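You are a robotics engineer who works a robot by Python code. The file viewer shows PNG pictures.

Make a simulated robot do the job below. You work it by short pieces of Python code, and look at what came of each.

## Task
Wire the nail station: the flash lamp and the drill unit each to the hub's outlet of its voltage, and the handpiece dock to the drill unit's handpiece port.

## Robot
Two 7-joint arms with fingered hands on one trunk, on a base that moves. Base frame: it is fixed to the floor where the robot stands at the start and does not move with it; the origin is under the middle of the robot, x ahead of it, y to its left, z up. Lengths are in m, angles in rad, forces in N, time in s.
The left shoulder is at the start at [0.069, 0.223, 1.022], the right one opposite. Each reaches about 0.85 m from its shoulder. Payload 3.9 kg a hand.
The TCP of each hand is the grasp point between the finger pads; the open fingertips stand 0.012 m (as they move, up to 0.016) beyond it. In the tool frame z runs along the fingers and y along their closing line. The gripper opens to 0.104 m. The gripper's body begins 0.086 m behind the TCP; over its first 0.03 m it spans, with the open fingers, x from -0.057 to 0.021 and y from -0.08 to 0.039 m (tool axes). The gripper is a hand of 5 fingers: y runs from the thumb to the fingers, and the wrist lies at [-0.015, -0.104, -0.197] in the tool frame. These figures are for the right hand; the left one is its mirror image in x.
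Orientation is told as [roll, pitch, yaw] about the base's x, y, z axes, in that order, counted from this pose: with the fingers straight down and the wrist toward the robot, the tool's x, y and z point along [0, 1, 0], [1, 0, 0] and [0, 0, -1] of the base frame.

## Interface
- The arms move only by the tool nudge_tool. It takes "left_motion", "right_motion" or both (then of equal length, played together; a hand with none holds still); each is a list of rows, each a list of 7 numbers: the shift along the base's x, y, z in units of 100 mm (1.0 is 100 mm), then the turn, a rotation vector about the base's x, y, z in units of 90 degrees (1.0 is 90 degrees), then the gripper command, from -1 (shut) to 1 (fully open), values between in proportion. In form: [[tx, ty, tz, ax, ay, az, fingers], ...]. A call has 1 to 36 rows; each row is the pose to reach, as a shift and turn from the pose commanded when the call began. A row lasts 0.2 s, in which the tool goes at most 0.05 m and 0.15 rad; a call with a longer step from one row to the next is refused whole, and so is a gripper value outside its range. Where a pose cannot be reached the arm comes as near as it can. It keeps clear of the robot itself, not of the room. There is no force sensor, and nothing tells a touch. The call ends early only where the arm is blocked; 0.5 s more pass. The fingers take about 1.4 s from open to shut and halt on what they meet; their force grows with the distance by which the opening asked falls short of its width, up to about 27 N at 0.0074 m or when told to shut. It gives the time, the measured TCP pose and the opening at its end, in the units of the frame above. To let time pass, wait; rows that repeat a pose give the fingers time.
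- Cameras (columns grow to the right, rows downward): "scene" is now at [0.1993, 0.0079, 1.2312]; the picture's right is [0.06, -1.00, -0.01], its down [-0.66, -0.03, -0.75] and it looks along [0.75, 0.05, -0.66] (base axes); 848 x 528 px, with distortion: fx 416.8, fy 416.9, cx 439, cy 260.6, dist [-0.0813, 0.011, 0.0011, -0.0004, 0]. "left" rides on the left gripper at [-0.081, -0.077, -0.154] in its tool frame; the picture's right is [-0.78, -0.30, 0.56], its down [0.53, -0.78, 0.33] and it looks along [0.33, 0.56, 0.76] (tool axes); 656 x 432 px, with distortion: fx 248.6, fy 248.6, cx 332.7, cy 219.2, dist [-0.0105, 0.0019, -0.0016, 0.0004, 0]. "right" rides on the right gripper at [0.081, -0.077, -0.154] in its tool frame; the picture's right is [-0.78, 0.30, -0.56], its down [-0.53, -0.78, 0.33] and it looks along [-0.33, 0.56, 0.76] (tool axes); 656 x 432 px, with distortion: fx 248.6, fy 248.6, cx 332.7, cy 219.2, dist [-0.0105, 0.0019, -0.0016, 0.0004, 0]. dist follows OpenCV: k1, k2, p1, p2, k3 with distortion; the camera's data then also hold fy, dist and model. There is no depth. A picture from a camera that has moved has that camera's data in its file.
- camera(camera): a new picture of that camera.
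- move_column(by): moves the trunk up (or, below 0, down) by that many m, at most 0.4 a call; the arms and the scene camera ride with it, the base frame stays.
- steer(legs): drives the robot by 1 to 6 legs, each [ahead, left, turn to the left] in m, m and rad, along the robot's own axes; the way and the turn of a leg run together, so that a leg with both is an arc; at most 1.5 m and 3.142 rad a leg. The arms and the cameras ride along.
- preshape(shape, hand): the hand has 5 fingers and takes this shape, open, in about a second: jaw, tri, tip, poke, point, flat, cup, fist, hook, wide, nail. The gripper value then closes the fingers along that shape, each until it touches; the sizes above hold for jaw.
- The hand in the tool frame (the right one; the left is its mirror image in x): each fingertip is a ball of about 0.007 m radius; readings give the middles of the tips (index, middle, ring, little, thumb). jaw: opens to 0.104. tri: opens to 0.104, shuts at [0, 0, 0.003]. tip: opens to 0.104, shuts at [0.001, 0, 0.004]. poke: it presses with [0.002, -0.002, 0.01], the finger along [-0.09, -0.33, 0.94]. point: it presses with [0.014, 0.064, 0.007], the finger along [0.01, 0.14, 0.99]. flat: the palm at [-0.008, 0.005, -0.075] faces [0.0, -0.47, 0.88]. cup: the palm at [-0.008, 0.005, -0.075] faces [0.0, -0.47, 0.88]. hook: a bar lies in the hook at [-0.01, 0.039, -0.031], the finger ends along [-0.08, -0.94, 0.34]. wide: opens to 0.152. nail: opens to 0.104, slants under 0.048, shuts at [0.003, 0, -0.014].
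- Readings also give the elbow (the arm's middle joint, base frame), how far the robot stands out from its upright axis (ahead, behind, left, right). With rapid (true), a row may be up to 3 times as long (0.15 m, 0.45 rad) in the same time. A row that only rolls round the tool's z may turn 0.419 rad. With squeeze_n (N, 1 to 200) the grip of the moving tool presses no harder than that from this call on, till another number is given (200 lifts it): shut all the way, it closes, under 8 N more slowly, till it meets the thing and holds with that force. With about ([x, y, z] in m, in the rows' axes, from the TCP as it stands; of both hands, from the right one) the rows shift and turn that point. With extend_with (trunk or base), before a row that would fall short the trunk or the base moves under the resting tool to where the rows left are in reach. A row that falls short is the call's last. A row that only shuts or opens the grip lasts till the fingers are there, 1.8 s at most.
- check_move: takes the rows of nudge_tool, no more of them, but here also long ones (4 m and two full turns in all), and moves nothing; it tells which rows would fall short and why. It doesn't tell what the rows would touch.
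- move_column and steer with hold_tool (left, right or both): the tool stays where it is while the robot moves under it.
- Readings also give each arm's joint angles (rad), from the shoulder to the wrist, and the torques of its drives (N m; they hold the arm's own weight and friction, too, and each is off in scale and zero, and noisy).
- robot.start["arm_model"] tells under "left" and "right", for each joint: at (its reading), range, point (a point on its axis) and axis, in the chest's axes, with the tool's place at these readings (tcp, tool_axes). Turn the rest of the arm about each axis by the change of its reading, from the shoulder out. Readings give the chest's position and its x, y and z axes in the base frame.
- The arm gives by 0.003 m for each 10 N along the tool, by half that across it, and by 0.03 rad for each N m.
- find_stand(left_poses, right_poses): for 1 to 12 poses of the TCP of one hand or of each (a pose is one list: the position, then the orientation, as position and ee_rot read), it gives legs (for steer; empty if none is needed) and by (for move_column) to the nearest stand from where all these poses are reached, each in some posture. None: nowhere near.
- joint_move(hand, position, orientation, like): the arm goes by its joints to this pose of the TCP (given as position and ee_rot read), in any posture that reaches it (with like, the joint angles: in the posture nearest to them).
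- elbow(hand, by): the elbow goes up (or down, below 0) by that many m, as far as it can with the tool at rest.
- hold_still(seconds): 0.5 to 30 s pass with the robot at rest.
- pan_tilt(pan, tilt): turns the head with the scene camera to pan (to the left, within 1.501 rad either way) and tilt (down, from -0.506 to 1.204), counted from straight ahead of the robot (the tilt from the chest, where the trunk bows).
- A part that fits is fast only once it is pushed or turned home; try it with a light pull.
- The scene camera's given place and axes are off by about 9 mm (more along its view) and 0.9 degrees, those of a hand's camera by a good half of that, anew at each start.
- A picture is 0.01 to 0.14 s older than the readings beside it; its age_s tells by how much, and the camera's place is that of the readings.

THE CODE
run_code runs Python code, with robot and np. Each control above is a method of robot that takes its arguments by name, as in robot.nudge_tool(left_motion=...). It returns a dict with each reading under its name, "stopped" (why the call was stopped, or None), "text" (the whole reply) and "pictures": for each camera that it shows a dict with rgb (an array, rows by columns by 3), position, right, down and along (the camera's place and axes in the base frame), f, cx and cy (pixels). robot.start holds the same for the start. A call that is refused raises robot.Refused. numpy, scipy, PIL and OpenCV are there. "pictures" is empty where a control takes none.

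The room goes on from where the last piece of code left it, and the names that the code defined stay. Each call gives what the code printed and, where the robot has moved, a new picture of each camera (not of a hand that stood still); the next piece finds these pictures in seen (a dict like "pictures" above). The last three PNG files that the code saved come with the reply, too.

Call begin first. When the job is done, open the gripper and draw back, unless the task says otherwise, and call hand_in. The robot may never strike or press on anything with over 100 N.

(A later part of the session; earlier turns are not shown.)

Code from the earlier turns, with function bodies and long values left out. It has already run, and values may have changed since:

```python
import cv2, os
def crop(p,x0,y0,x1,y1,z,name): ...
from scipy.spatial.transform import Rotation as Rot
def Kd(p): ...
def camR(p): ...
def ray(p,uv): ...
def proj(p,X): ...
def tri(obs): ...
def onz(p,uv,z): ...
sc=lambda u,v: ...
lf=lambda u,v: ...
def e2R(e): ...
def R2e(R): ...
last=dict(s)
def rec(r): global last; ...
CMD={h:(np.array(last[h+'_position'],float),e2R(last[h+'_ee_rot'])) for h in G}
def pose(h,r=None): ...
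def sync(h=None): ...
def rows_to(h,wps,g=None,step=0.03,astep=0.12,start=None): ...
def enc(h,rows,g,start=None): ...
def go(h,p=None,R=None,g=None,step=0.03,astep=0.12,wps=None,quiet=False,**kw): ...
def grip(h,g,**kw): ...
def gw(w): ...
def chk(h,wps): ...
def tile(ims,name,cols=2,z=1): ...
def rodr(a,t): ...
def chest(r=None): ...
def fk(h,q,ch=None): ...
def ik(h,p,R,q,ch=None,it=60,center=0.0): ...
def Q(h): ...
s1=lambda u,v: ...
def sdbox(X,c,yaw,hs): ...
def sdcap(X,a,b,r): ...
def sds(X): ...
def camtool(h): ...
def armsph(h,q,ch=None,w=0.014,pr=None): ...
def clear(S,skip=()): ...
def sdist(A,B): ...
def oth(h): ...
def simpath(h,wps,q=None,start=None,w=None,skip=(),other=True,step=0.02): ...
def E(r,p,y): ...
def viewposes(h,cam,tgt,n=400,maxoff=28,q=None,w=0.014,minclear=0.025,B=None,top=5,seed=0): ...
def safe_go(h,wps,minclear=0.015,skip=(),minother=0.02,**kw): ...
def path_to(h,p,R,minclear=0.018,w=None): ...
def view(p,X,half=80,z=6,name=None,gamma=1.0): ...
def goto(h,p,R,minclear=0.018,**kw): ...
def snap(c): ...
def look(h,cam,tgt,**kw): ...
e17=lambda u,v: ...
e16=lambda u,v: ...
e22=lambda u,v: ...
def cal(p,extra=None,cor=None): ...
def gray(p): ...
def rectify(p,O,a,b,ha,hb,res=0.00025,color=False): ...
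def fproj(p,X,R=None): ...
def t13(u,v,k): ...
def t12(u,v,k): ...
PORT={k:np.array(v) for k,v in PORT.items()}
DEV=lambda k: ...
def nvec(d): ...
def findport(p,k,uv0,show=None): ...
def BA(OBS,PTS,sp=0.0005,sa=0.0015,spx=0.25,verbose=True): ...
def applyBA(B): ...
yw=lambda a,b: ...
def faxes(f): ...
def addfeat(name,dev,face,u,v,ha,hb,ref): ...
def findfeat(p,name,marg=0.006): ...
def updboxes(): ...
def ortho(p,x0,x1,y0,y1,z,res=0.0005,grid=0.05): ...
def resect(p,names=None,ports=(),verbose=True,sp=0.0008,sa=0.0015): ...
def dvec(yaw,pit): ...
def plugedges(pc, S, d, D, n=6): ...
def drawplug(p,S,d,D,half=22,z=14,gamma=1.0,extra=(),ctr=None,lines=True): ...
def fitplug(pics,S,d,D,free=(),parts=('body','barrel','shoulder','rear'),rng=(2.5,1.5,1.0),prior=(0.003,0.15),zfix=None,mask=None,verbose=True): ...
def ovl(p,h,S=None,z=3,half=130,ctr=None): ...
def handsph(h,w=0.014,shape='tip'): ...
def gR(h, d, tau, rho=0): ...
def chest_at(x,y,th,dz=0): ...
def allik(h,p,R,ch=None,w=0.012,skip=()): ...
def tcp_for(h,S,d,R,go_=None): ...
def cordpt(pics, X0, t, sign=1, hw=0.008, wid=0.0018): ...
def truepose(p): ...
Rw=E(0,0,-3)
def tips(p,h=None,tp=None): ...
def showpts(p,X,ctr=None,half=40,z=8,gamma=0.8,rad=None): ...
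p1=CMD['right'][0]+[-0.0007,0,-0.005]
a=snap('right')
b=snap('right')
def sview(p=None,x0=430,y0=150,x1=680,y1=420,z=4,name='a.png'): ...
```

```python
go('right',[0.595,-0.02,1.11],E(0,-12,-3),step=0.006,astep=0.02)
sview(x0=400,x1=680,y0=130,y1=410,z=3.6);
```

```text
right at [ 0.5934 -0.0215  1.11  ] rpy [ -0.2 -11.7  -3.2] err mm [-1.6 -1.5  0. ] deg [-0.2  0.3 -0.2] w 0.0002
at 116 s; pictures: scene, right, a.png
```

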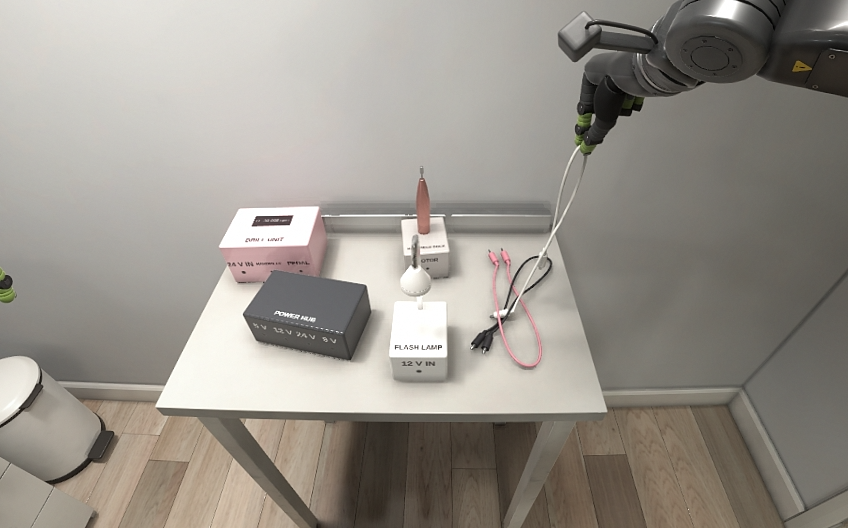

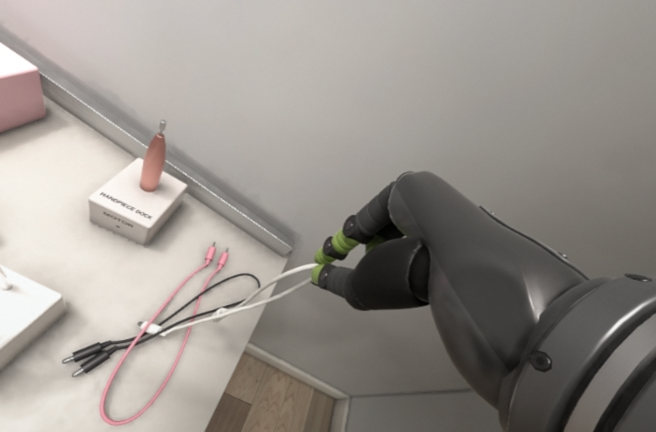

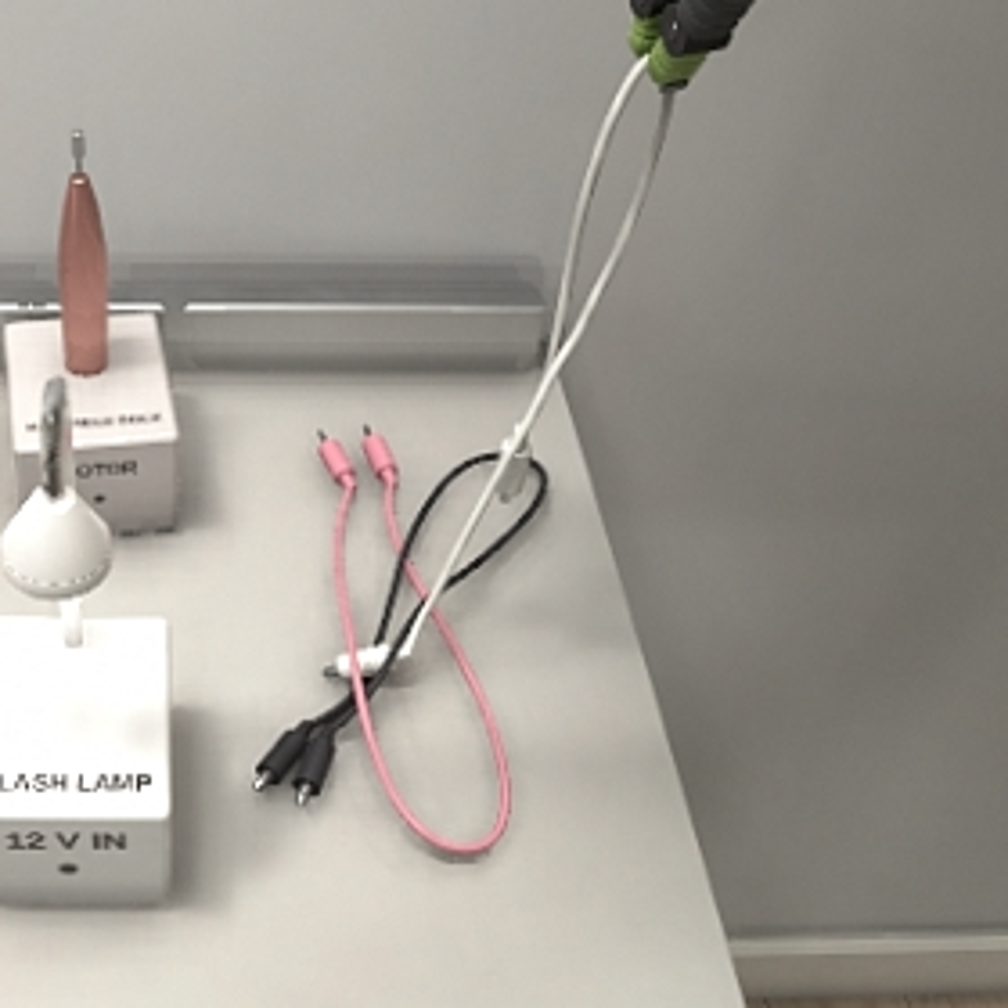

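```python
go('right',[0.59,-0.01,1.18],E(0,-28,-3),step=0.005,astep=0.02)
sview(x0=400,x1=680,y0=130,y1=410,z=3.6);
```

```text
right at [ 0.5893 -0.0136  1.1782] rpy [ -0.3 -28.   -3. ] err mm [-0.7 -3.6 -1.8] deg [-0.3 -0.  -0.2] w 0.0002
at 122 s; pictures: scene, right, a.png
```

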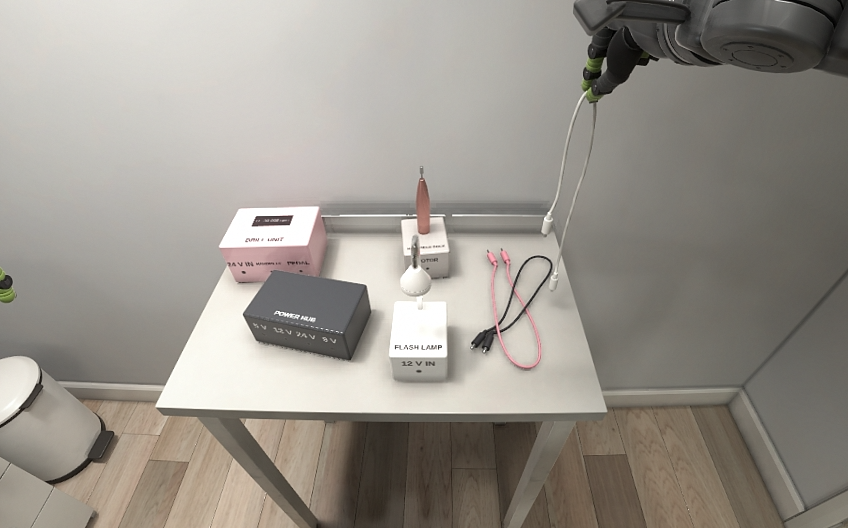

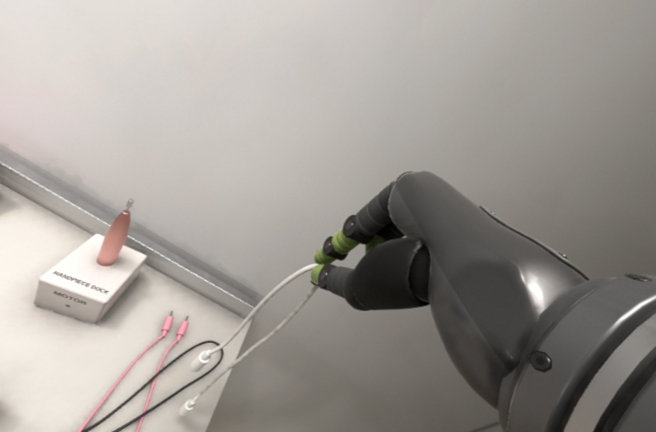

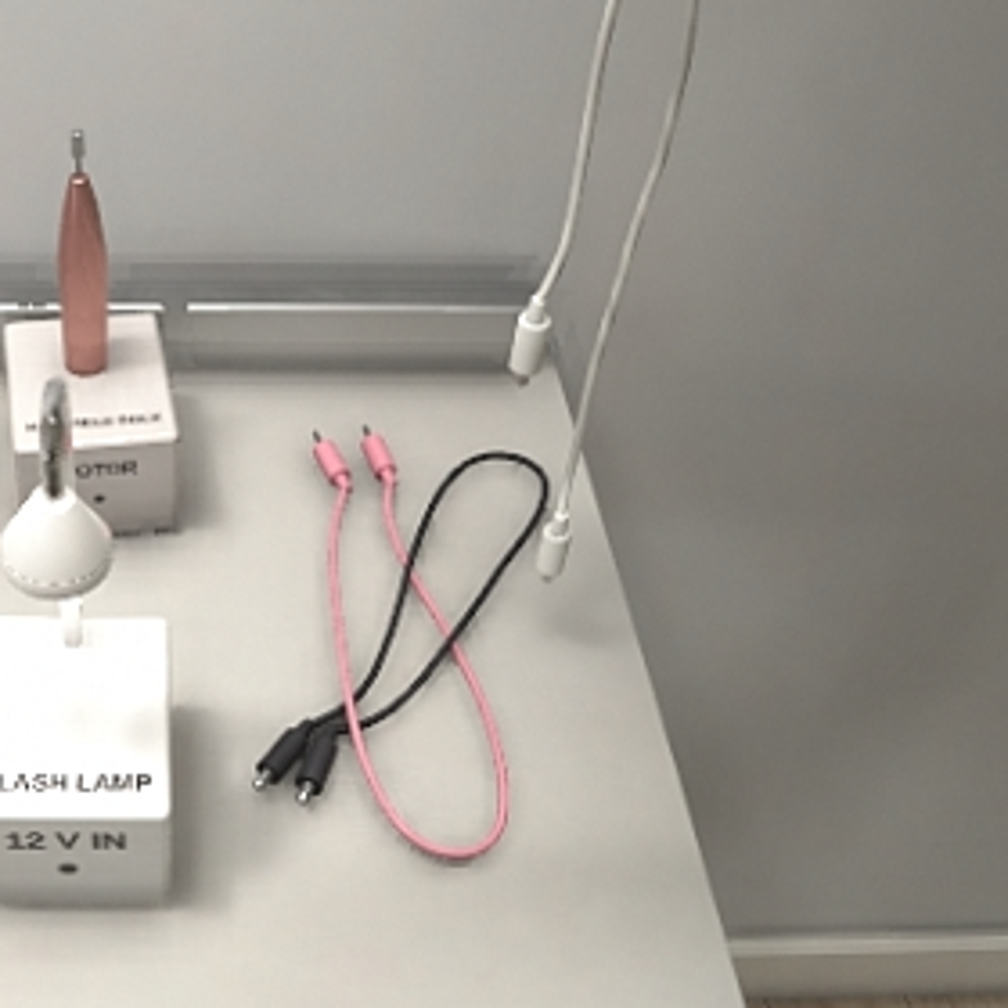

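```python
a=resect(snap('right')); c=resect(snap('scene'))
t1=tri([(cal(c),(400+523/3.6,130+383/3.6)),(cal(a),(194,367))]); t2=tri([(cal(c),(400+548/3.6,130+581/3.6)),(cal(a),(182,414))])
print(t1,t2,t1[0]-CMD['right'][0],t2[0]-CMD['right'][0])
print(Q('right'))
for yaw in (40,60,80):
  for pit in (-25,-45):
    W=[([0.50,0.02,1.19],E(0,pit,yaw*0.6)),([0.44,0.12,1.19],E(0,pit,yaw)),([0.44,0.29,1.19],E(0,pit,yaw)),([0.48,0.29,1.14],E(0,pit,yaw)),([0.50,0.41,1.02],E(0,pit,yaw)),([0.54,0.52,0.82],E(0,pit,yaw))]
    print(yaw,pit,simpath('right',W,skip=('table',)),chk('right',rows_to('right',W,step=0.1,astep=0.4))[:150])
```

```text
resect 46 right 4 max px 0.16 TkD [-0.3 -0.8  0.4] [0.06 0.02 0.06]
resect 47 scene 17 max px 0.15 TlD [-0.2 -0.  -0.2] [ 0.02 -0.01 -0.  ]
(array([0.5964, 0.0087, 0.9572]), [array([-0.6, -0.1]), array([0.5, 0.6])]) (array([ 0.5907, -0.0232,  0.8401]), [array([0.2, 0. ]), array([-0.2, -0.1])]) [ 0.0064  0.0187 -0.2228] [ 0.0007 -0.0132 -0.3399]
[ 2.419  0.813 -1.984  1.915 -2.063  0.974 -1.902]
40 -25 {'q': array([ 1.3821, -0.3898, -1.9002,  1.1134, -2.8623,  0.6808, -1.6838]), 'err': np.float64(0.0), 'clear': (0.0189, 'hub', 21, 44), 'other': 0.137} every row is in reach
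right fingertips at the last pose, as now bent (base frame): [[0.539, 0.529, 0.818], [0.524, 0.494, 0.873], [0.531, 0.479, 0.877
40 -45 {'q': array([ 0.6635, -0.3187, -1.0168,  1.0696, -2.8623,  0.2283, -3.002 ]), 'err': np.float64(0.1123), 'clear': (0.0254, 'hub', 21, 44), 'other': 0.133} right hand would fall short: row 8, 9, 10, 11, 12 (row 8: joint 5 at its end (1 is at the shoulder); short by 0.008 m and 0.0 rad; another posture of 
60 -25 {'q': array([ 1.3697, -0.316 , -1.8429,  1.0268, -2.4191,  0.2734, -2.349 ]), 'err': np.float64(0.0044), 'clear': (0.0172, 'hub', 22, 44), 'other': 0.148} right hand would fall short: row 4 (row 4: joint 7 at its end (1 is at the shoulder); short by 0.016 m and 0.052 rad; another posture of the arm reach
60 -45 {'q': array([ 0.8968, -0.2182, -1.3623,  1.0614, -2.7708,  0.0813, -2.7482]), 'err': np.float64(0.0453), 'clear': (0.0131, 'hub', 21, 46), 'other': 0.164} right hand would fall short: row 4 (row 4: joint 7 at its end (1 is at the shoulder); short by 0.056 m and 0.227 rad; another posture of the arm reach
80 -25 {'q': array([ 1.5375, -0.4014, -2.1981,  0.8006, -2.8623, -0.351 , -1.672 ]), 'err': np.float64(0.1317), 'clear': (-0.0138, 'arc', 32, 43), 'other': 0.154} right hand would fall short: row 3, 4, 5, 6, 7, 8, 9, 10, 11, 12, 13 (row 3: joint 7 at its end (1 is at the shoulder); short by 0.02 m and 0.192 rad;
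80 -45 {'q': array([ 1.325 , -0.356 , -2.107 ,  0.6919, -2.3991, -0.5525, -2.3269]), 'err': np.float64(0.1594), 'clear': (-0.041, 'hub', 33, 47), 'other': 0.167} right hand would fall short: row 3, 4, 5, 6, 7, 8, 9, 10 (row 3: joint 7 at its end (1 is at the shoulder); short by 0.02 m and 0.209 rad; another pos
at 123 s; pictures: scene
```

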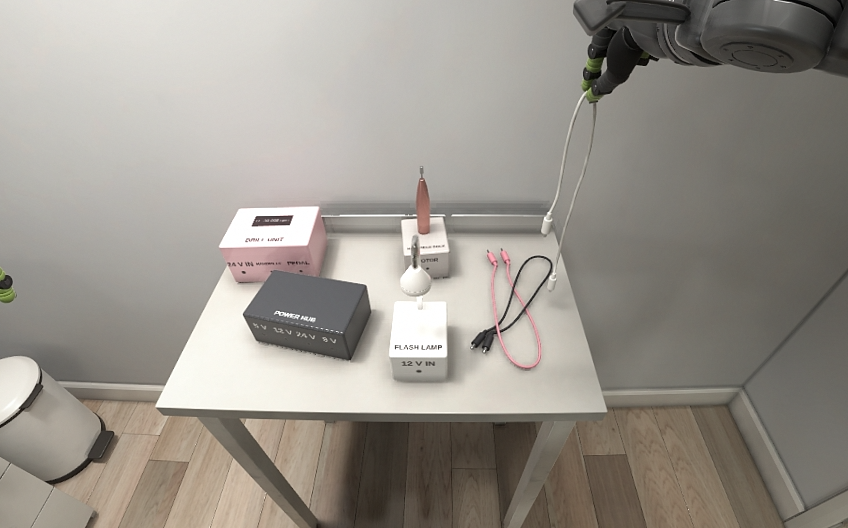

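```python
W=[([0.50,0.02,1.21],E(0,-25,25)),([0.445,0.12,1.215],E(0,-25,40)),([0.445,0.30,1.215],E(0,-25,40)),([0.485,0.315,1.16],E(0,-25,40))]
print(simpath('right',W),chk('right',rows_to('right',W,step=0.1,astep=0.4))[:100])
go('right',wps=W,step=0.012,astep=0.04)
rec(robot.hold_still(seconds=2))
print(last['right_fingertips'])
```

```text
{'q': array([ 2.0831,  0.3173, -1.4814,  1.927 , -1.9943,  0.9413, -2.06  ]), 'err': np.float64(0.0), 'clear': (0.1606, 'arc', 12, 23), 'other': 0.208} every row is in reach
right fingertips at the last pose, as now bent (base frame): [[0.484, 0.324, 1
right at [0.4831 0.3118 1.1592] rpy [ -0.  -25.2  40. ] err mm [-1.9 -3.2 -0.8] deg [ 0.1 -0.2 -0. ] w 0.0002
[[0.0084, 0.0055, 0.0052], [-0.0092, -0.0029, -0.059], [-0.0248, -0.0044, -0.0653], [-0.0366, -0.0058, -0.0701], [0.0057, -0.0079, 0.0039]]
at 135 s; pictures: scene, right
```

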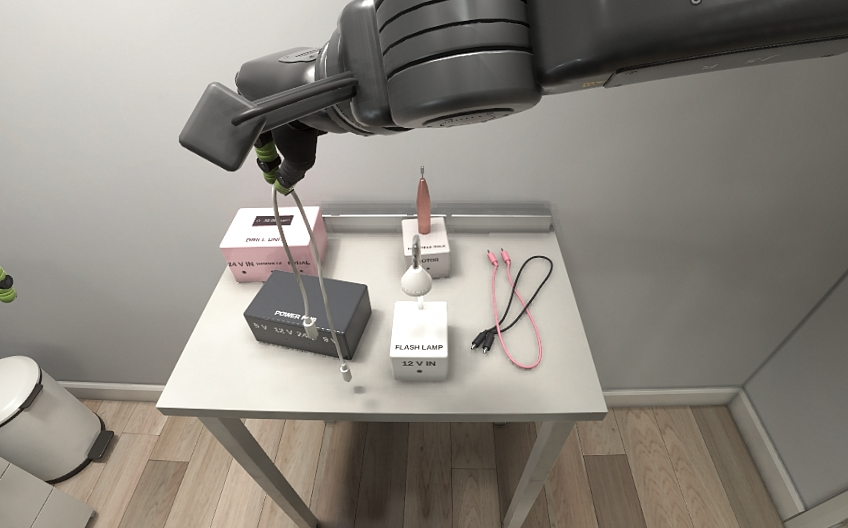

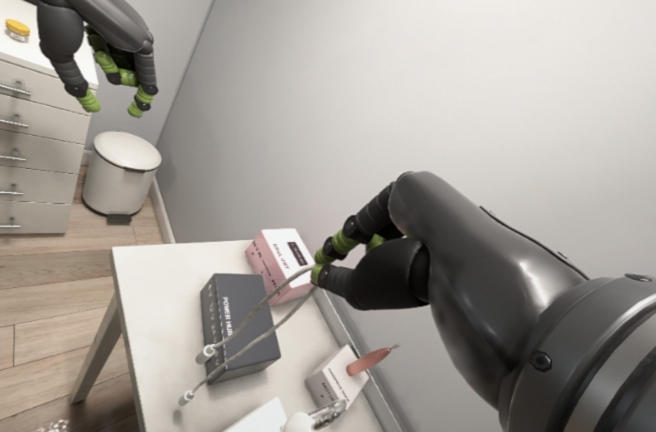

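```python
a=resect(snap('right')); c=resect(snap('scene'))
print(tri([(cal(c),(347,381)),(cal(a),(180,404))]),tri([(cal(c),(314,340)),(cal(a),(198,363))]))
Rl=E(0,-25,40)
go('right',wps=[([0.478,0.305,1.141],Rl),([0.480,0.325,1.122],Rl),([0.49,0.365,1.085],Rl),([0.50,0.41,1.045],Rl)],step=0.006)
sview(x0=130,x1=450,y0=200,y1=440,z=4);
```

```text
resect 48 right 9 max px 0.28 TdrD [-0.   0.8  0.9] [ 0.02  0.08 -0.01]
resect 49 scene 13 max px 0.14 TlD [ 0. -0.  0.] [ 0.02 -0.02 -0.01]
(array([0.4789, 0.3089, 0.8284]), [array([ 0.9, -0.5]), array([-0.8, -0.5])]) (array([0.4705, 0.33  , 0.9402]), [array([ 1. , -0.5]), array([-0.9, -0.6])])
right at [0.4991 0.4082 1.044 ] rpy [  0.1 -25.   39.9] err mm [-0.9 -1.8 -1. ] deg [ 0.1  0.  -0. ] w 0.0002
at 142 s; pictures: scene, right, a.png
```

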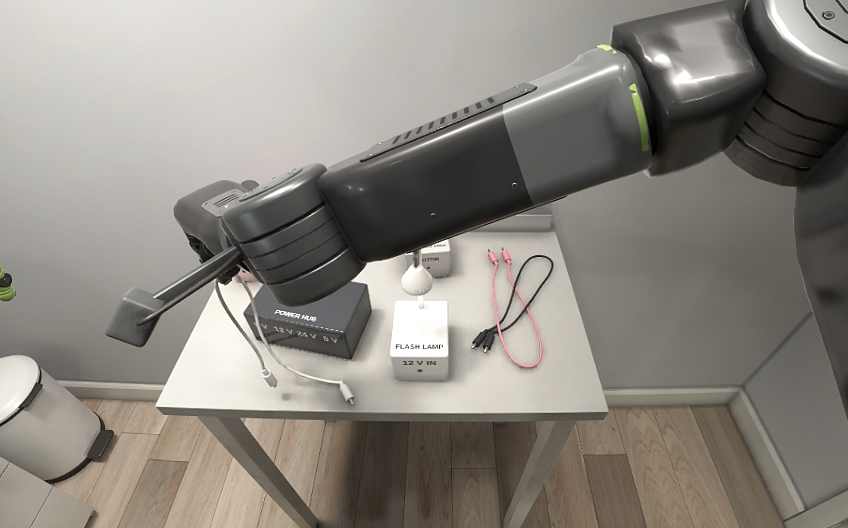

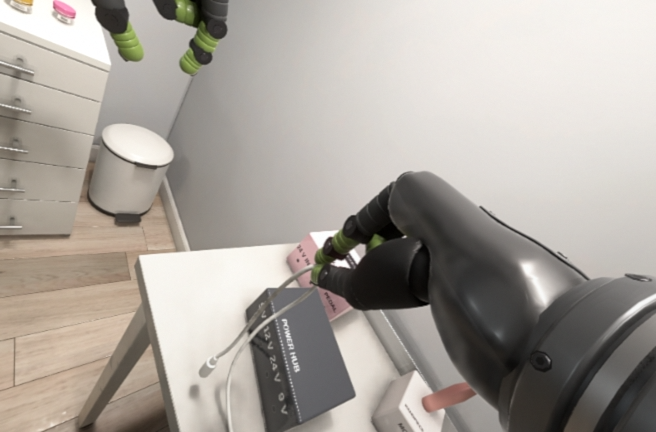

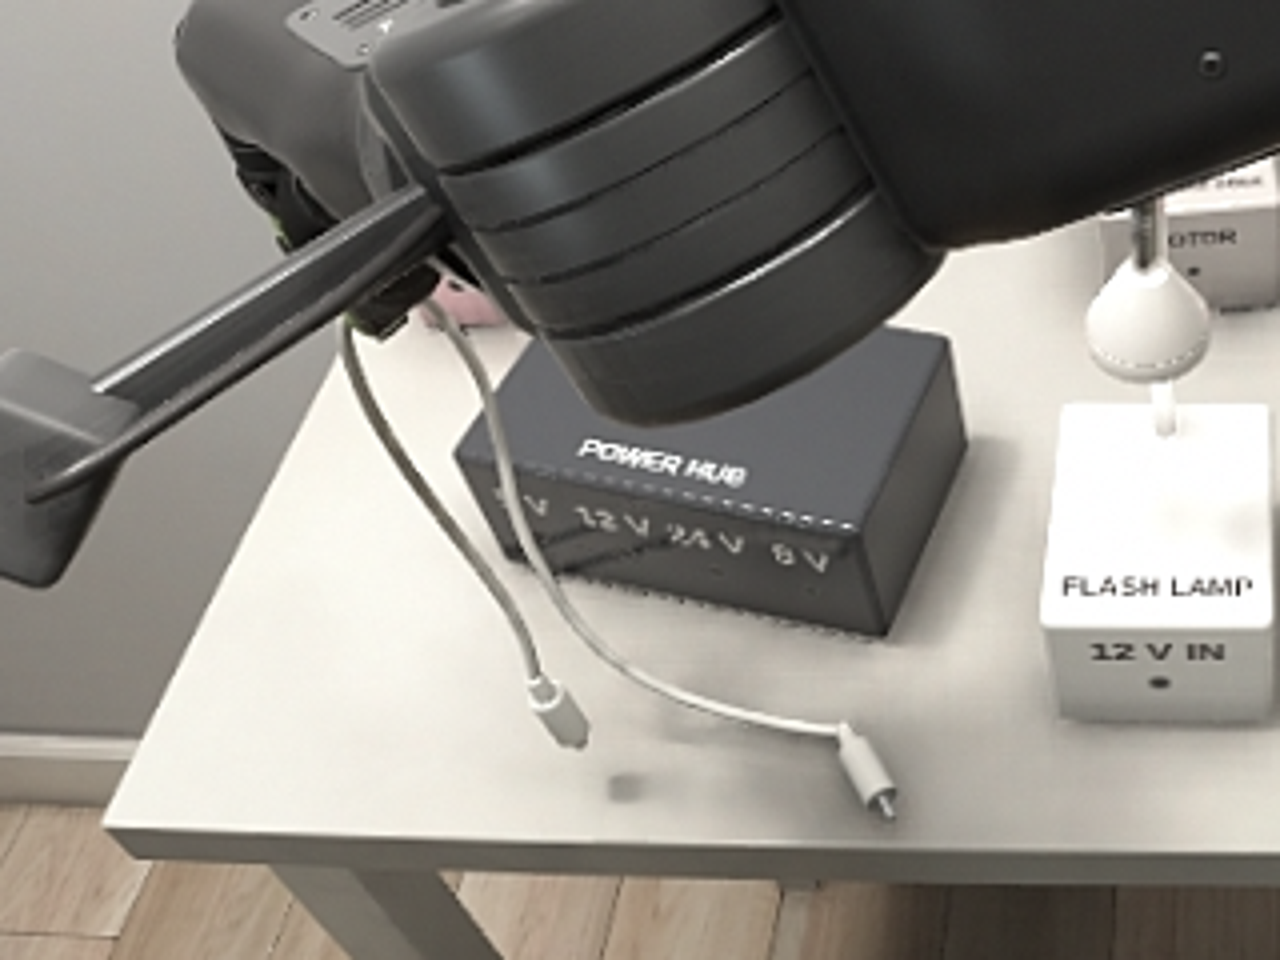

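```python
W=[([0.535,0.47,1.045],Rl)]
print(simpath('right',W),chk('right',W)[:100])
for e in [[0.58,0.53,0.90],[0.60,0.53,0.82],[0.64,0.53,0.82]]:
    for R_ in [Rl,E(0,-25,20),E(20,-25,20)]:
        W2=W+[([0.54,0.50,0.98],R_),(e,R_)]; print(e,simpath('right',W2,skip=('table',)),chk('right',rows_to('right',W2,step=0.1,astep=0.4))[:120])
go('right',wps=W,step=0.006)
sview(x0=130,x1=450,y0=200,y1=440,z=4);
```

```text
{'q': array([ 2.0283, -0.1865, -1.7898,  1.5013, -2.2726,  0.734 , -1.7477]), 'err': np.float64(0.0), 'clear': (0.1611, 'arc', 2, 0), 'other': 0.086} every row is in reach
right fingertips at the last pose, as now bent (base frame): [[0.534, 0.479, 1
[0.58, 0.53, 0.9] {'q': array([ 1.4553, -0.4014, -1.6792,  1.0323, -2.6255,  0.6806, -2.0297]), 'err': np.float64(0.0), 'clear': (0.0564, 'hub', 11, 12), 'other': 0.086} every row is in reach
right fingertips at the last pose, as now bent (base frame): [[0.579, 0.539, 0.898], [0.564, 0.504
[0.58, 0.53, 0.9] {'q': array([ 1.3539, -0.4014, -1.6363,  1.1342, -2.8623,  1.0529, -1.7497]), 'err': np.float64(0.0528), 'clear': (0.0626, 'hub', 12, 12), 'other': 0.045} right hand would fall short: row 3 (row 3: joint 2 at its end (1 is at the shoulder); short by 0.091 m and 0.0 rad; no c
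[0.58, 0.53, 0.9] {'q': array([ 1.5188, -0.3825, -1.8162,  1.0858, -2.7334,  0.6722, -1.4077]), 'err': np.float64(0.0), 'clear': (0.0482, 'hub', 22, 12), 'other': 0.086} every row is in reach
right fingertips at the last pose, as now bent (base frame): [[0.581, 0.539, 0.9], [0.566, 0.493, 
[0.6, 0.53, 0.82] {'q': array([ 1.304 , -0.4014, -1.781 ,  0.8566, -2.7489,  0.509 , -1.973 ]), 'err': np.float64(0.0276), 'clear': (0.0091, 'hub', 4, 16), 'other': 0.086} right hand would fall short: row 4 (row 4: joint 2 at its end (1 is at the shoulder); short by 0.027 m and 0.0 rad; the 
[0.6, 0.53, 0.82] {'q': array([ 1.3501, -0.4014, -1.8094,  1.0239, -2.8623,  0.867 , -1.6222]), 'err': np.float64(0.1097), 'clear': (0.0137, 'hub', 22, 15), 'other': 0.059} right hand would fall short: row 3, 4 (row 3: joint 2 at its end (1 is at the shoulder); short by 0.08 m and 0.0 rad; no
[0.6, 0.53, 0.82] {'q': array([ 1.2163, -0.4014, -1.6426,  0.8319, -2.8623,  0.5333, -1.6971]), 'err': np.float64(0.019), 'clear': (-0.0081, 'hub', 4, 16), 'other': 0.086} right hand would fall short: row 4 (row 4: joint 2, 5 at its end (1 is at the shoulder); short by 0.019 m and 0.0 rad; t
[0.64, 0.53, 0.82] {'q': array([ 1.1388, -0.4014, -1.354 ,  0.7138, -2.7798,  0.4831, -2.4659]), 'err': np.float64(0.0566), 'clear': (0.0021, 'hub', 2, 17), 'other': 0.086} right hand would fall short: row 4 (row 4: joint 2 at its end (1 is at the shoulder); short by 0.06 m and 0.0 rad; no cl
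[0.64, 0.53, 0.82] {'q': array([ 1.2619, -0.4014, -1.7585,  0.8836, -2.8623,  0.7802, -1.6635]), 'err': np.float64(0.1153), 'clear': (0.013, 'hub', 2, 17), 'other': 0.054} right hand would fall short: row 3, 4 (row 3: joint 2 at its end (1 is at the shoulder); short by 0.088 m and 0.0 rad; n
[0.64, 0.53, 0.82] {'q': array([ 1.1365, -0.4014, -1.4458,  0.6872, -2.8623,  0.4417, -1.9158]), 'err': np.float64(0.0492), 'clear': (-0.0091, 'hub', 2, 17), 'other': 0.086} right hand would fall short: row 4 (row 4: joint 2, 5 at its end (1 is at the shoulder); short by 0.044 m and 0.0 rad; t
right at [0.534  0.4682 1.047 ] rpy [  0.1 -25.   39.9] err mm [-1.  -1.8  2. ] deg [ 0.1  0.  -0. ] w 0.0002
at 148 s; pictures: scene, right, a.png
```

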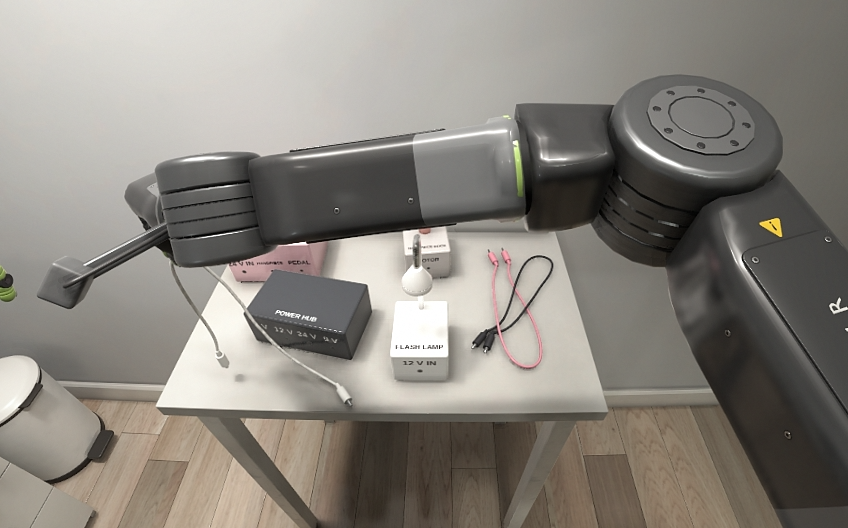

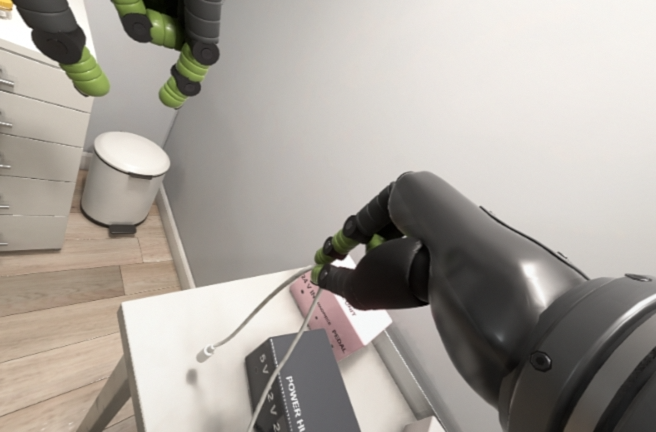

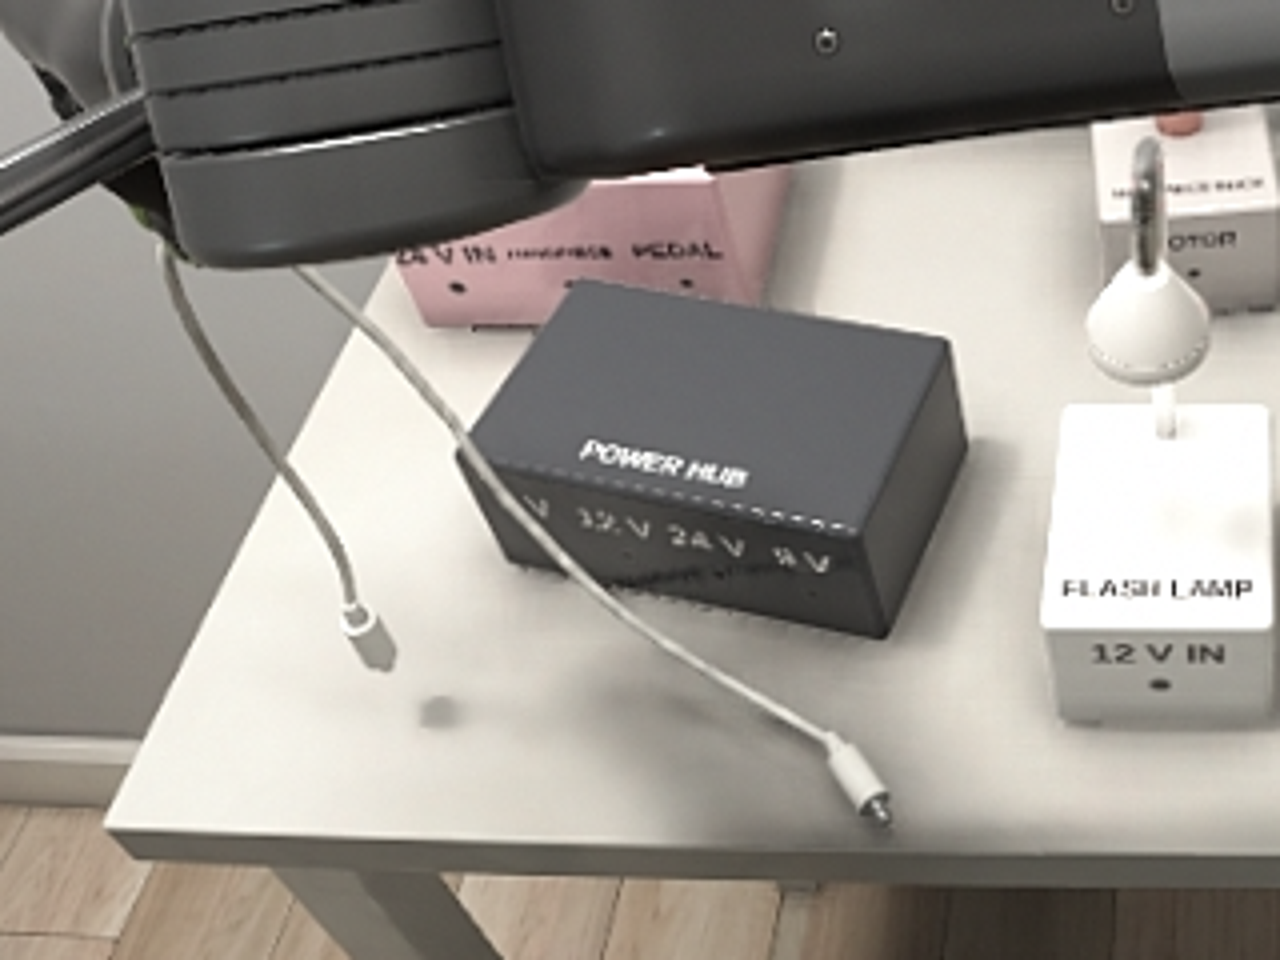

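```python
print(last['left_elbow'],last['stands out'])
r=rec(robot.steer(legs=[[0.0,0.12,0.0]],hold_tool='right')); sync(); print(r['text'])
W=[([0.55,0.49,1.04],Rl),([0.548,0.495,1.02],Rl),([0.56,0.51,0.98],Rl),([0.59,0.525,0.92],Rl),([0.63,0.53,0.86],Rl),([0.655,0.525,0.825],Rl)]
print(simpath('right',W,skip=('table',)),chk('right',W)[:200])
```

```text
[0.1714, 0.7338, 0.9646] [0.481, 0.395, 0.578, 0.283]
t: 153.3
left_position: [0.4687, 0.7367, 1.0614]
left_ee_rot: [0.003, -0.266, -0.178]
left_grip_width: 0.0222
left_shape: tip
left_fingertips: [[-0.0001, 0.0197, 0.0039], [0.0092, -0.0037, -0.0468], [0.0247, -0.0071, -0.0557], [0.0359, -0.0072, -0.0616], [0.0002, -0.0207, 0.0025]]
left_joint angles: [0.087, 0.986, 0.913, 2.314, 1.281, -1.751, 0.23]
left_joint torques: [4.98, 9.98, 3.72, -0.19, -0.23, 0.89, -0.07]
left_elbow: [0.1893, 0.8526, 0.962]
right_position: [0.5346, 0.4657, 1.0455]
right_ee_rot: [0.001, -0.438, 0.697]
right_grip_width: 0.0002
right_shape: tip
right_fingertips: [[0.0084, 0.0055, 0.0052], [-0.0092, -0.0029, -0.059], [-0.0248, -0.0044, -0.0653], [-0.0366, -0.0058, -0.0701], [0.0057, -0.0079, 0.0039]]
right_joint angles: [1.895, 0.211, -1.66, 1.899, -2.368, 0.86, -1.864]
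right_joint torques: [14.47, 0.71, 7.37, -2.21, -0.72, -0.4, 0.04]
right_elbow: [0.3719, 0.0378, 1.2089]
trunk travel left (down, up): [-0.249, 0.143]
robot x, y, heading: [0.068, 0.3566, -0.149]
stands out: [0.482, 0.395, 0.577, 0.327]
chest position: [0.0618, 0.3626, 1.1329]
chest axes: [[0.9862, -0.1478, -0.075], [0.1481, 0.989, -0.0015], [0.0744, -0.0096, 0.9972]]
head pan, tilt: [-0.002, 0.7]
{'q': array([ 1.3546, -0.1148, -1.7297,  1.093 , -2.6994,  0.4549, -2.0683]), 'err': np.float64(0.0), 'clear': (0.0071, 'hub', 2, 17), 'other': 0.175} every row is in reach
right fingertips at the last pose, as now bent (base frame): [[0.655, 0.538, 0.822], [0.64, 0.503, 0.877], [0.647, 0.488, 0.882], [0.652, 0.476, 0.886], [0.647, 0.528, 0.818]]
at 153 s; pictures: scene, left
```

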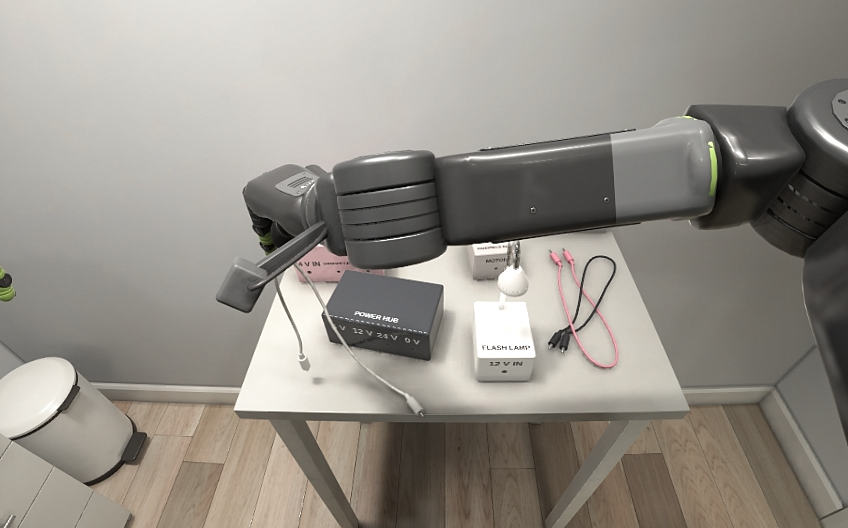

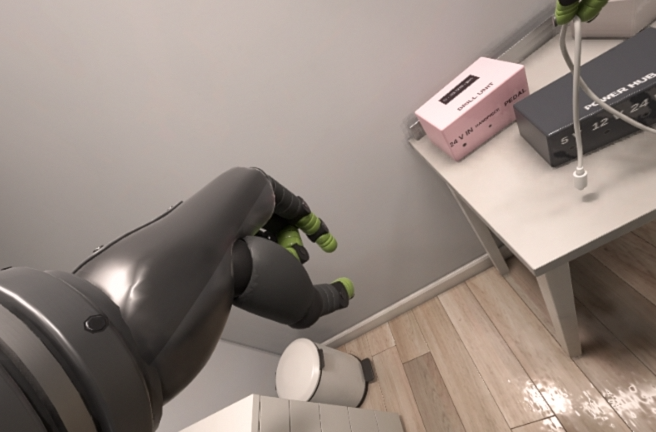

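```python
c=resect(snap('scene'),sp=0.005,sa=0.01); b=resect(snap('left'),sp=0.005,sa=0.01)
go('right',[0.565,0.495,1.043],Rl,step=0.005)
c2=snap('scene')
tile([cv2.resize(x['rgb'][250:440,230:480],None,fx=3.4,fy=3.4,interpolation=cv2.INTER_CUBIC) for x in (c,c2)],'a.png')
```

```text
resect 52 scene 13 max px 0.17 TlC [ 0.5 -0.4 -0.1] [-0.01 -0.01  0.01]
resect 53 left 8 max px 0.08 Tdhp [ 0.4 -0.8 -0.7] [-0.07 -0.07 -0.  ]
right at [0.5648 0.4965 1.0409] rpy [  0.2 -24.9  40. ] err mm [-0.2  1.5 -2.1] deg [0.1 0.2 0.1] w 0.0002
at 156 s; pictures: scene, right, a.png
```

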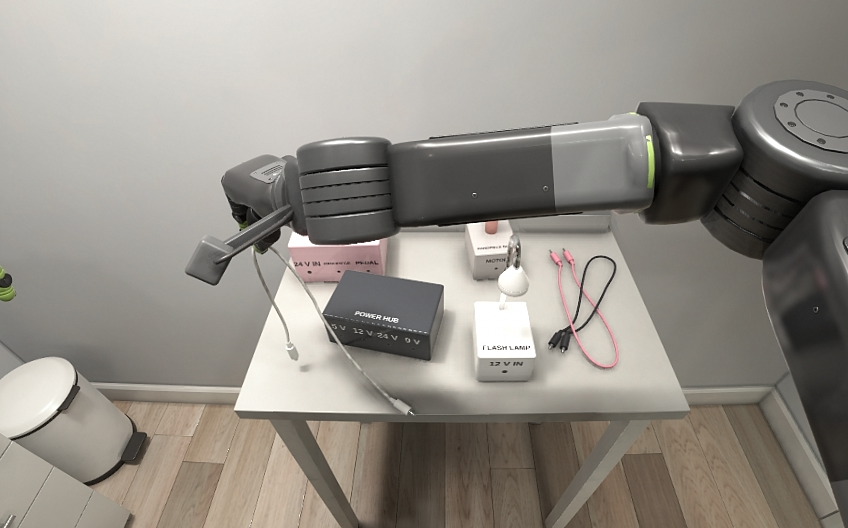

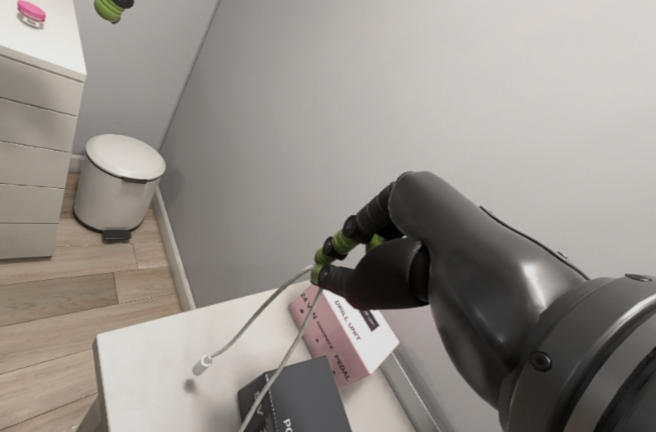

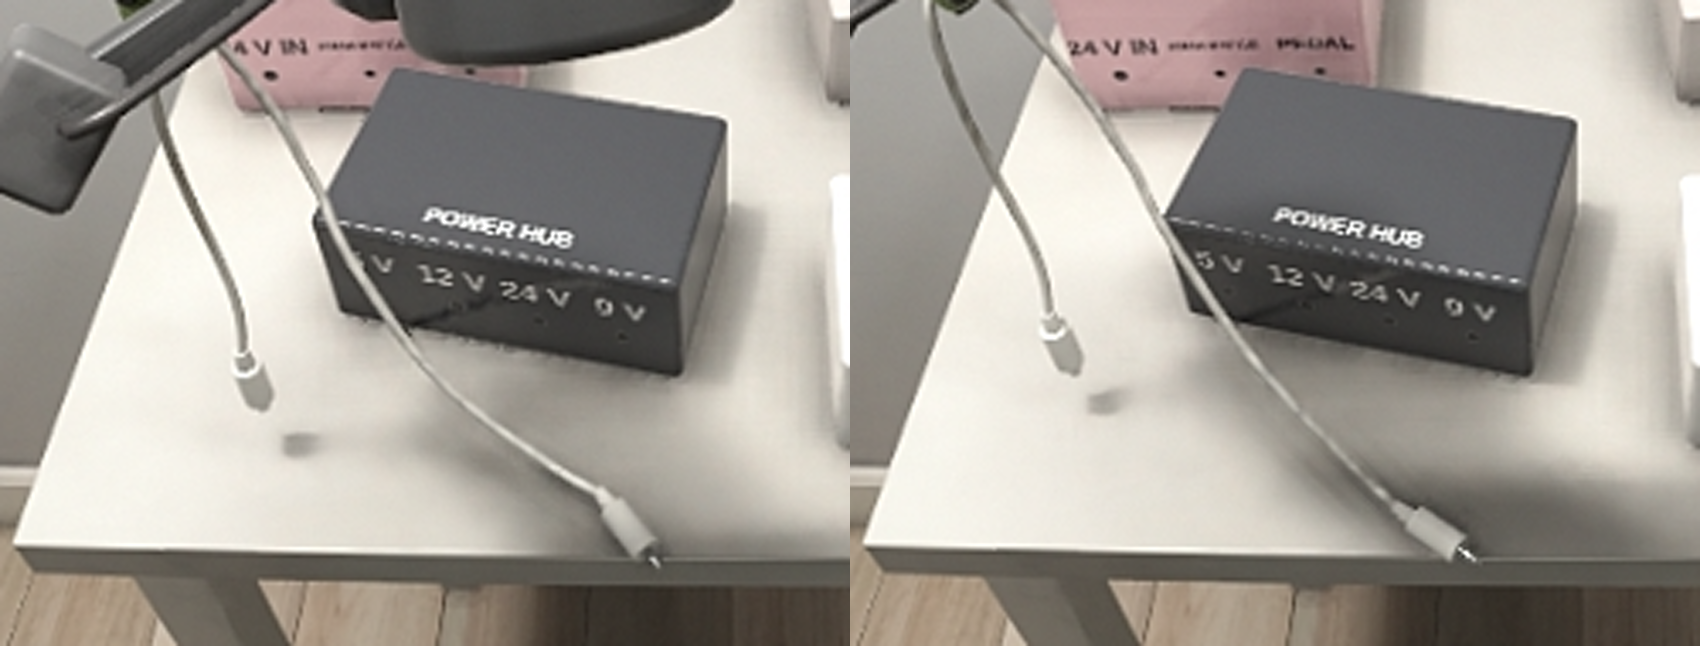

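```python
go('right',[0.585,0.495,1.075],Rl,step=0.004)
rec(robot.hold_still(seconds=1))
sview(x0=200,x1=520,y0=200,y1=440,z=4);
```

```text
right at [0.5854 0.4956 1.0742] rpy [  0.  -25.1  40. ] err mm [ 0.4  0.6 -0.8] deg [ 0.1 -0.1  0. ] w 0.0002
at 160 s; pictures: scene, right, a.png
```

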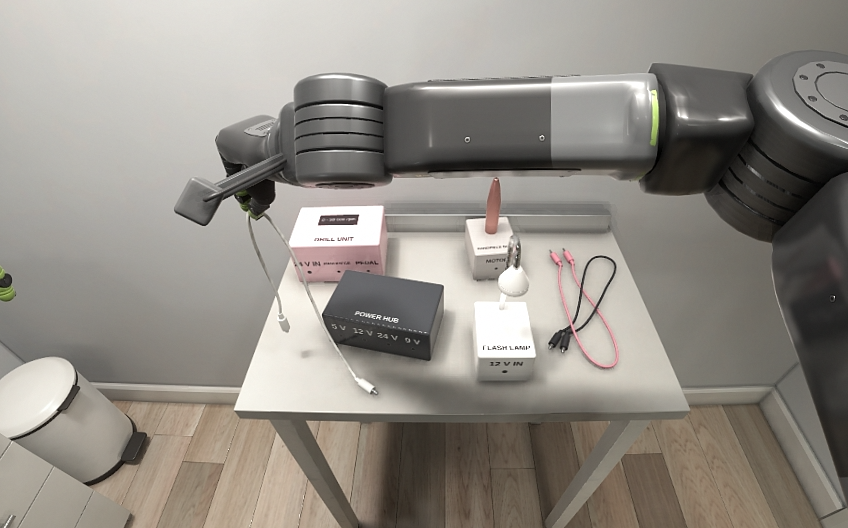

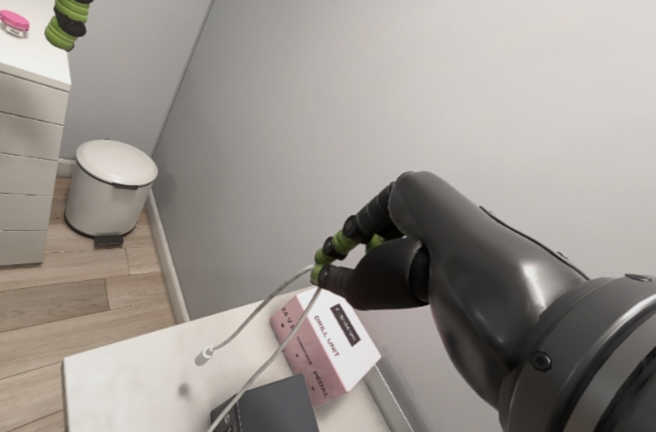

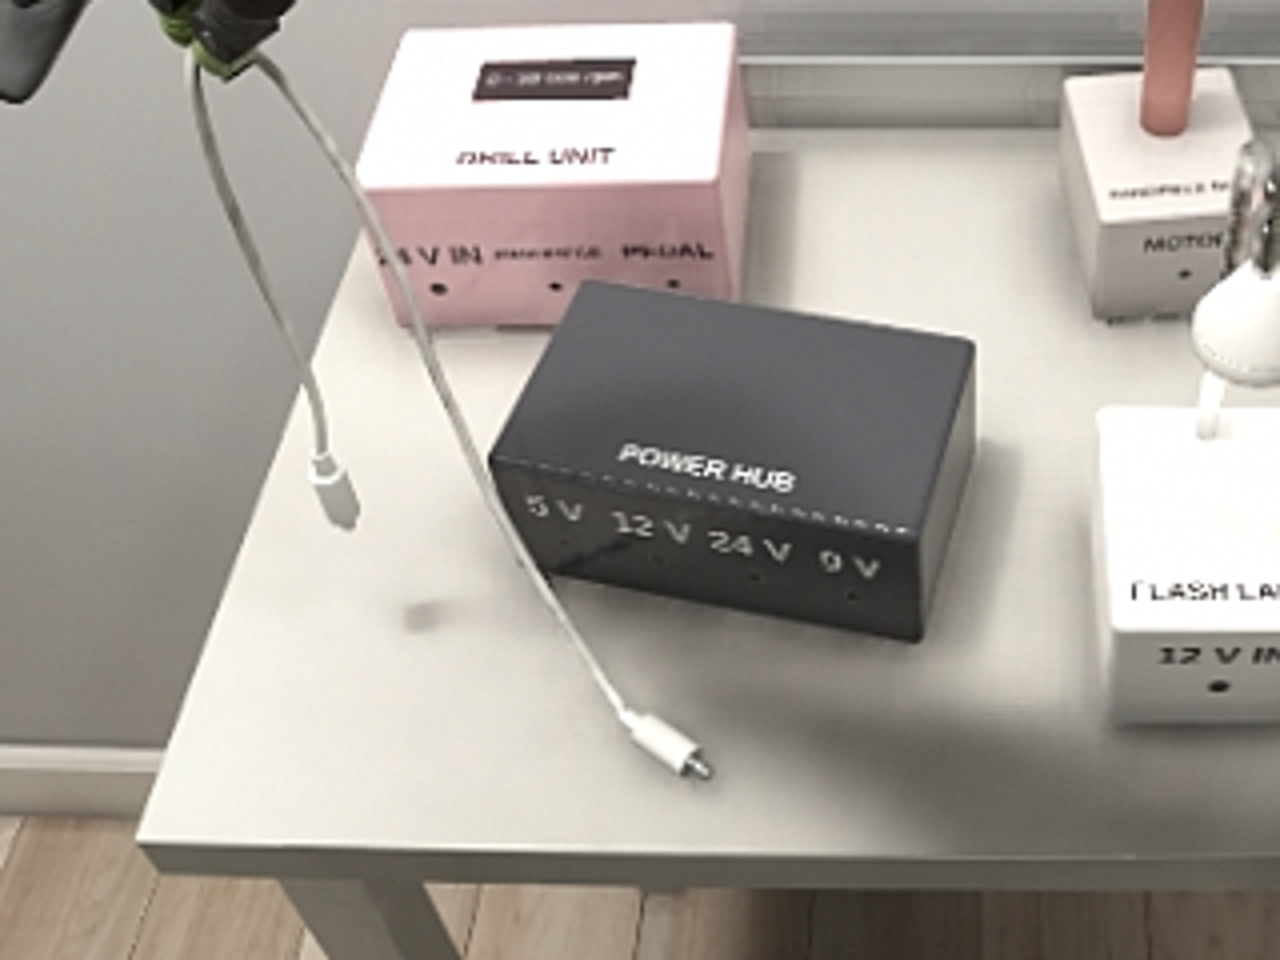

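```python
go('right',[0.56,0.525,1.072],Rl,step=0.004)
def gRu(h,d,u,tau):
    # plug direction d, approach direction u (made square to d)
    d=np.array(d,float)/np.linalg.norm(d); u=np.array(u,float); u=u-d*(u@d); u/=np.linalg.norm(u); t=np.radians(tau)
    x=d*np.cos(t)-u*np.sin(t); z=d*np.sin(t)+u*np.cos(t)
    if h=='left': x=-x
    return np.c_[x,np.cross(z,x),z]
Bq=armsph('right',Q('right'))
for phi in (20,0,-20,-40,-60):
    R=gRu('left',[0,0,-1],dvec(np.radians(phi),0),30); p=np.array([0.535,0.53,0.872])
    r=simpath('left',[(p-R[:,2]*0.08+[0,0,0.03],R),(p,R)])
    n,l=nvec('drill'); R2=gR('left',n,30,-35); p2=tcp_for('left',PORT['d24']-n*0.03,n,R2)
    r2=simpath('left',[(np.array([0.56,0.53,0.95]),R),(np.array([0.6,0.53,0.95]),R2),(p2,R2)],q=r['q'],start=(p,R),other=None)
    print(phi,r,'\n    ',r2, np.degrees(Rot.from_matrix(R2@R.T).magnitude()))
```

```text
right at [0.5594 0.5257 1.0717] rpy [  0.1 -25.1  40. ] err mm [-0.6  0.7 -0.3] deg [ 0.1 -0.   0. ] w 0.0002
20 {'q': array([-0.0794,  0.4563, -0.1121,  2.4196,  0.2199, -1.0082, -0.967 ]), 'err': np.float64(0.0694), 'clear': (0.055, 'hub', 14, 17), 'other': 0.067} 
     {'q': array([ 2.0679,  0.5651, -2.5656,  1.7533,  1.2411, -0.7137, -3.002 ]), 'err': np.float64(0.1775), 'clear': (0.0101, 'table', 15, 38), 'other': 9} 173.81246403223017
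0 {'q': array([-0.111 ,  0.5285,  0.1075,  2.3232,  0.9031, -0.9489, -1.5009]), 'err': np.float64(0.0363), 'clear': (0.0588, 'hub', 15, 18), 'other': 0.09} 
     {'q': array([ 2.0679,  0.5651, -2.5656,  1.7533,  1.2411, -0.7137, -3.002 ]), 'err': np.float64(0.1775), 'clear': (0.0101, 'table', 15, 36), 'other': 9} 159.77518692046073
-20 {'q': array([-0.048 ,  0.6998,  0.1378,  2.1357,  1.4756, -1.0121, -1.942 ]), 'err': np.float64(0.0), 'clear': (0.0604, 'table', 15, 20), 'other': 0.102} 
     {'q': array([ 2.0679,  0.5651, -2.5656,  1.7533,  1.2411, -0.7137, -3.002 ]), 'err': np.float64(0.1775), 'clear': (0.0101, 'table', 15, 34), 'other': 9} 146.0619470073703
-40 {'q': array([ 0.1403,  0.7105,  0.1013,  1.8951,  1.7685, -1.3441, -2.2706]), 'err': np.float64(0.0), 'clear': (0.0604, 'table', 15, 22), 'other': 0.108} 
     {'q': array([ 2.1644,  0.4046, -2.5656,  1.6881,  1.3974, -0.5154, -3.002 ]), 'err': np.float64(0.1754), 'clear': (0.0101, 'table', 15, 32), 'other': 9} 132.9359451305401
-60 {'q': array([ 0.3905,  0.7657, -0.1012,  1.6266,  1.9529, -1.6201, -2.5166]), 'err': np.float64(0.0), 'clear': (0.0604, 'table', 15, 25), 'other': 0.107} 
     {'q': array([ 2.1644,  0.4046, -2.5656,  1.6881,  1.3974, -0.5154, -3.002 ]), 'err': np.float64(0.1754), 'clear': (0.0101, 'table', 15, 30), 'other': 9} 120.72152501591204
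at 163 s; pictures: scene, right
```

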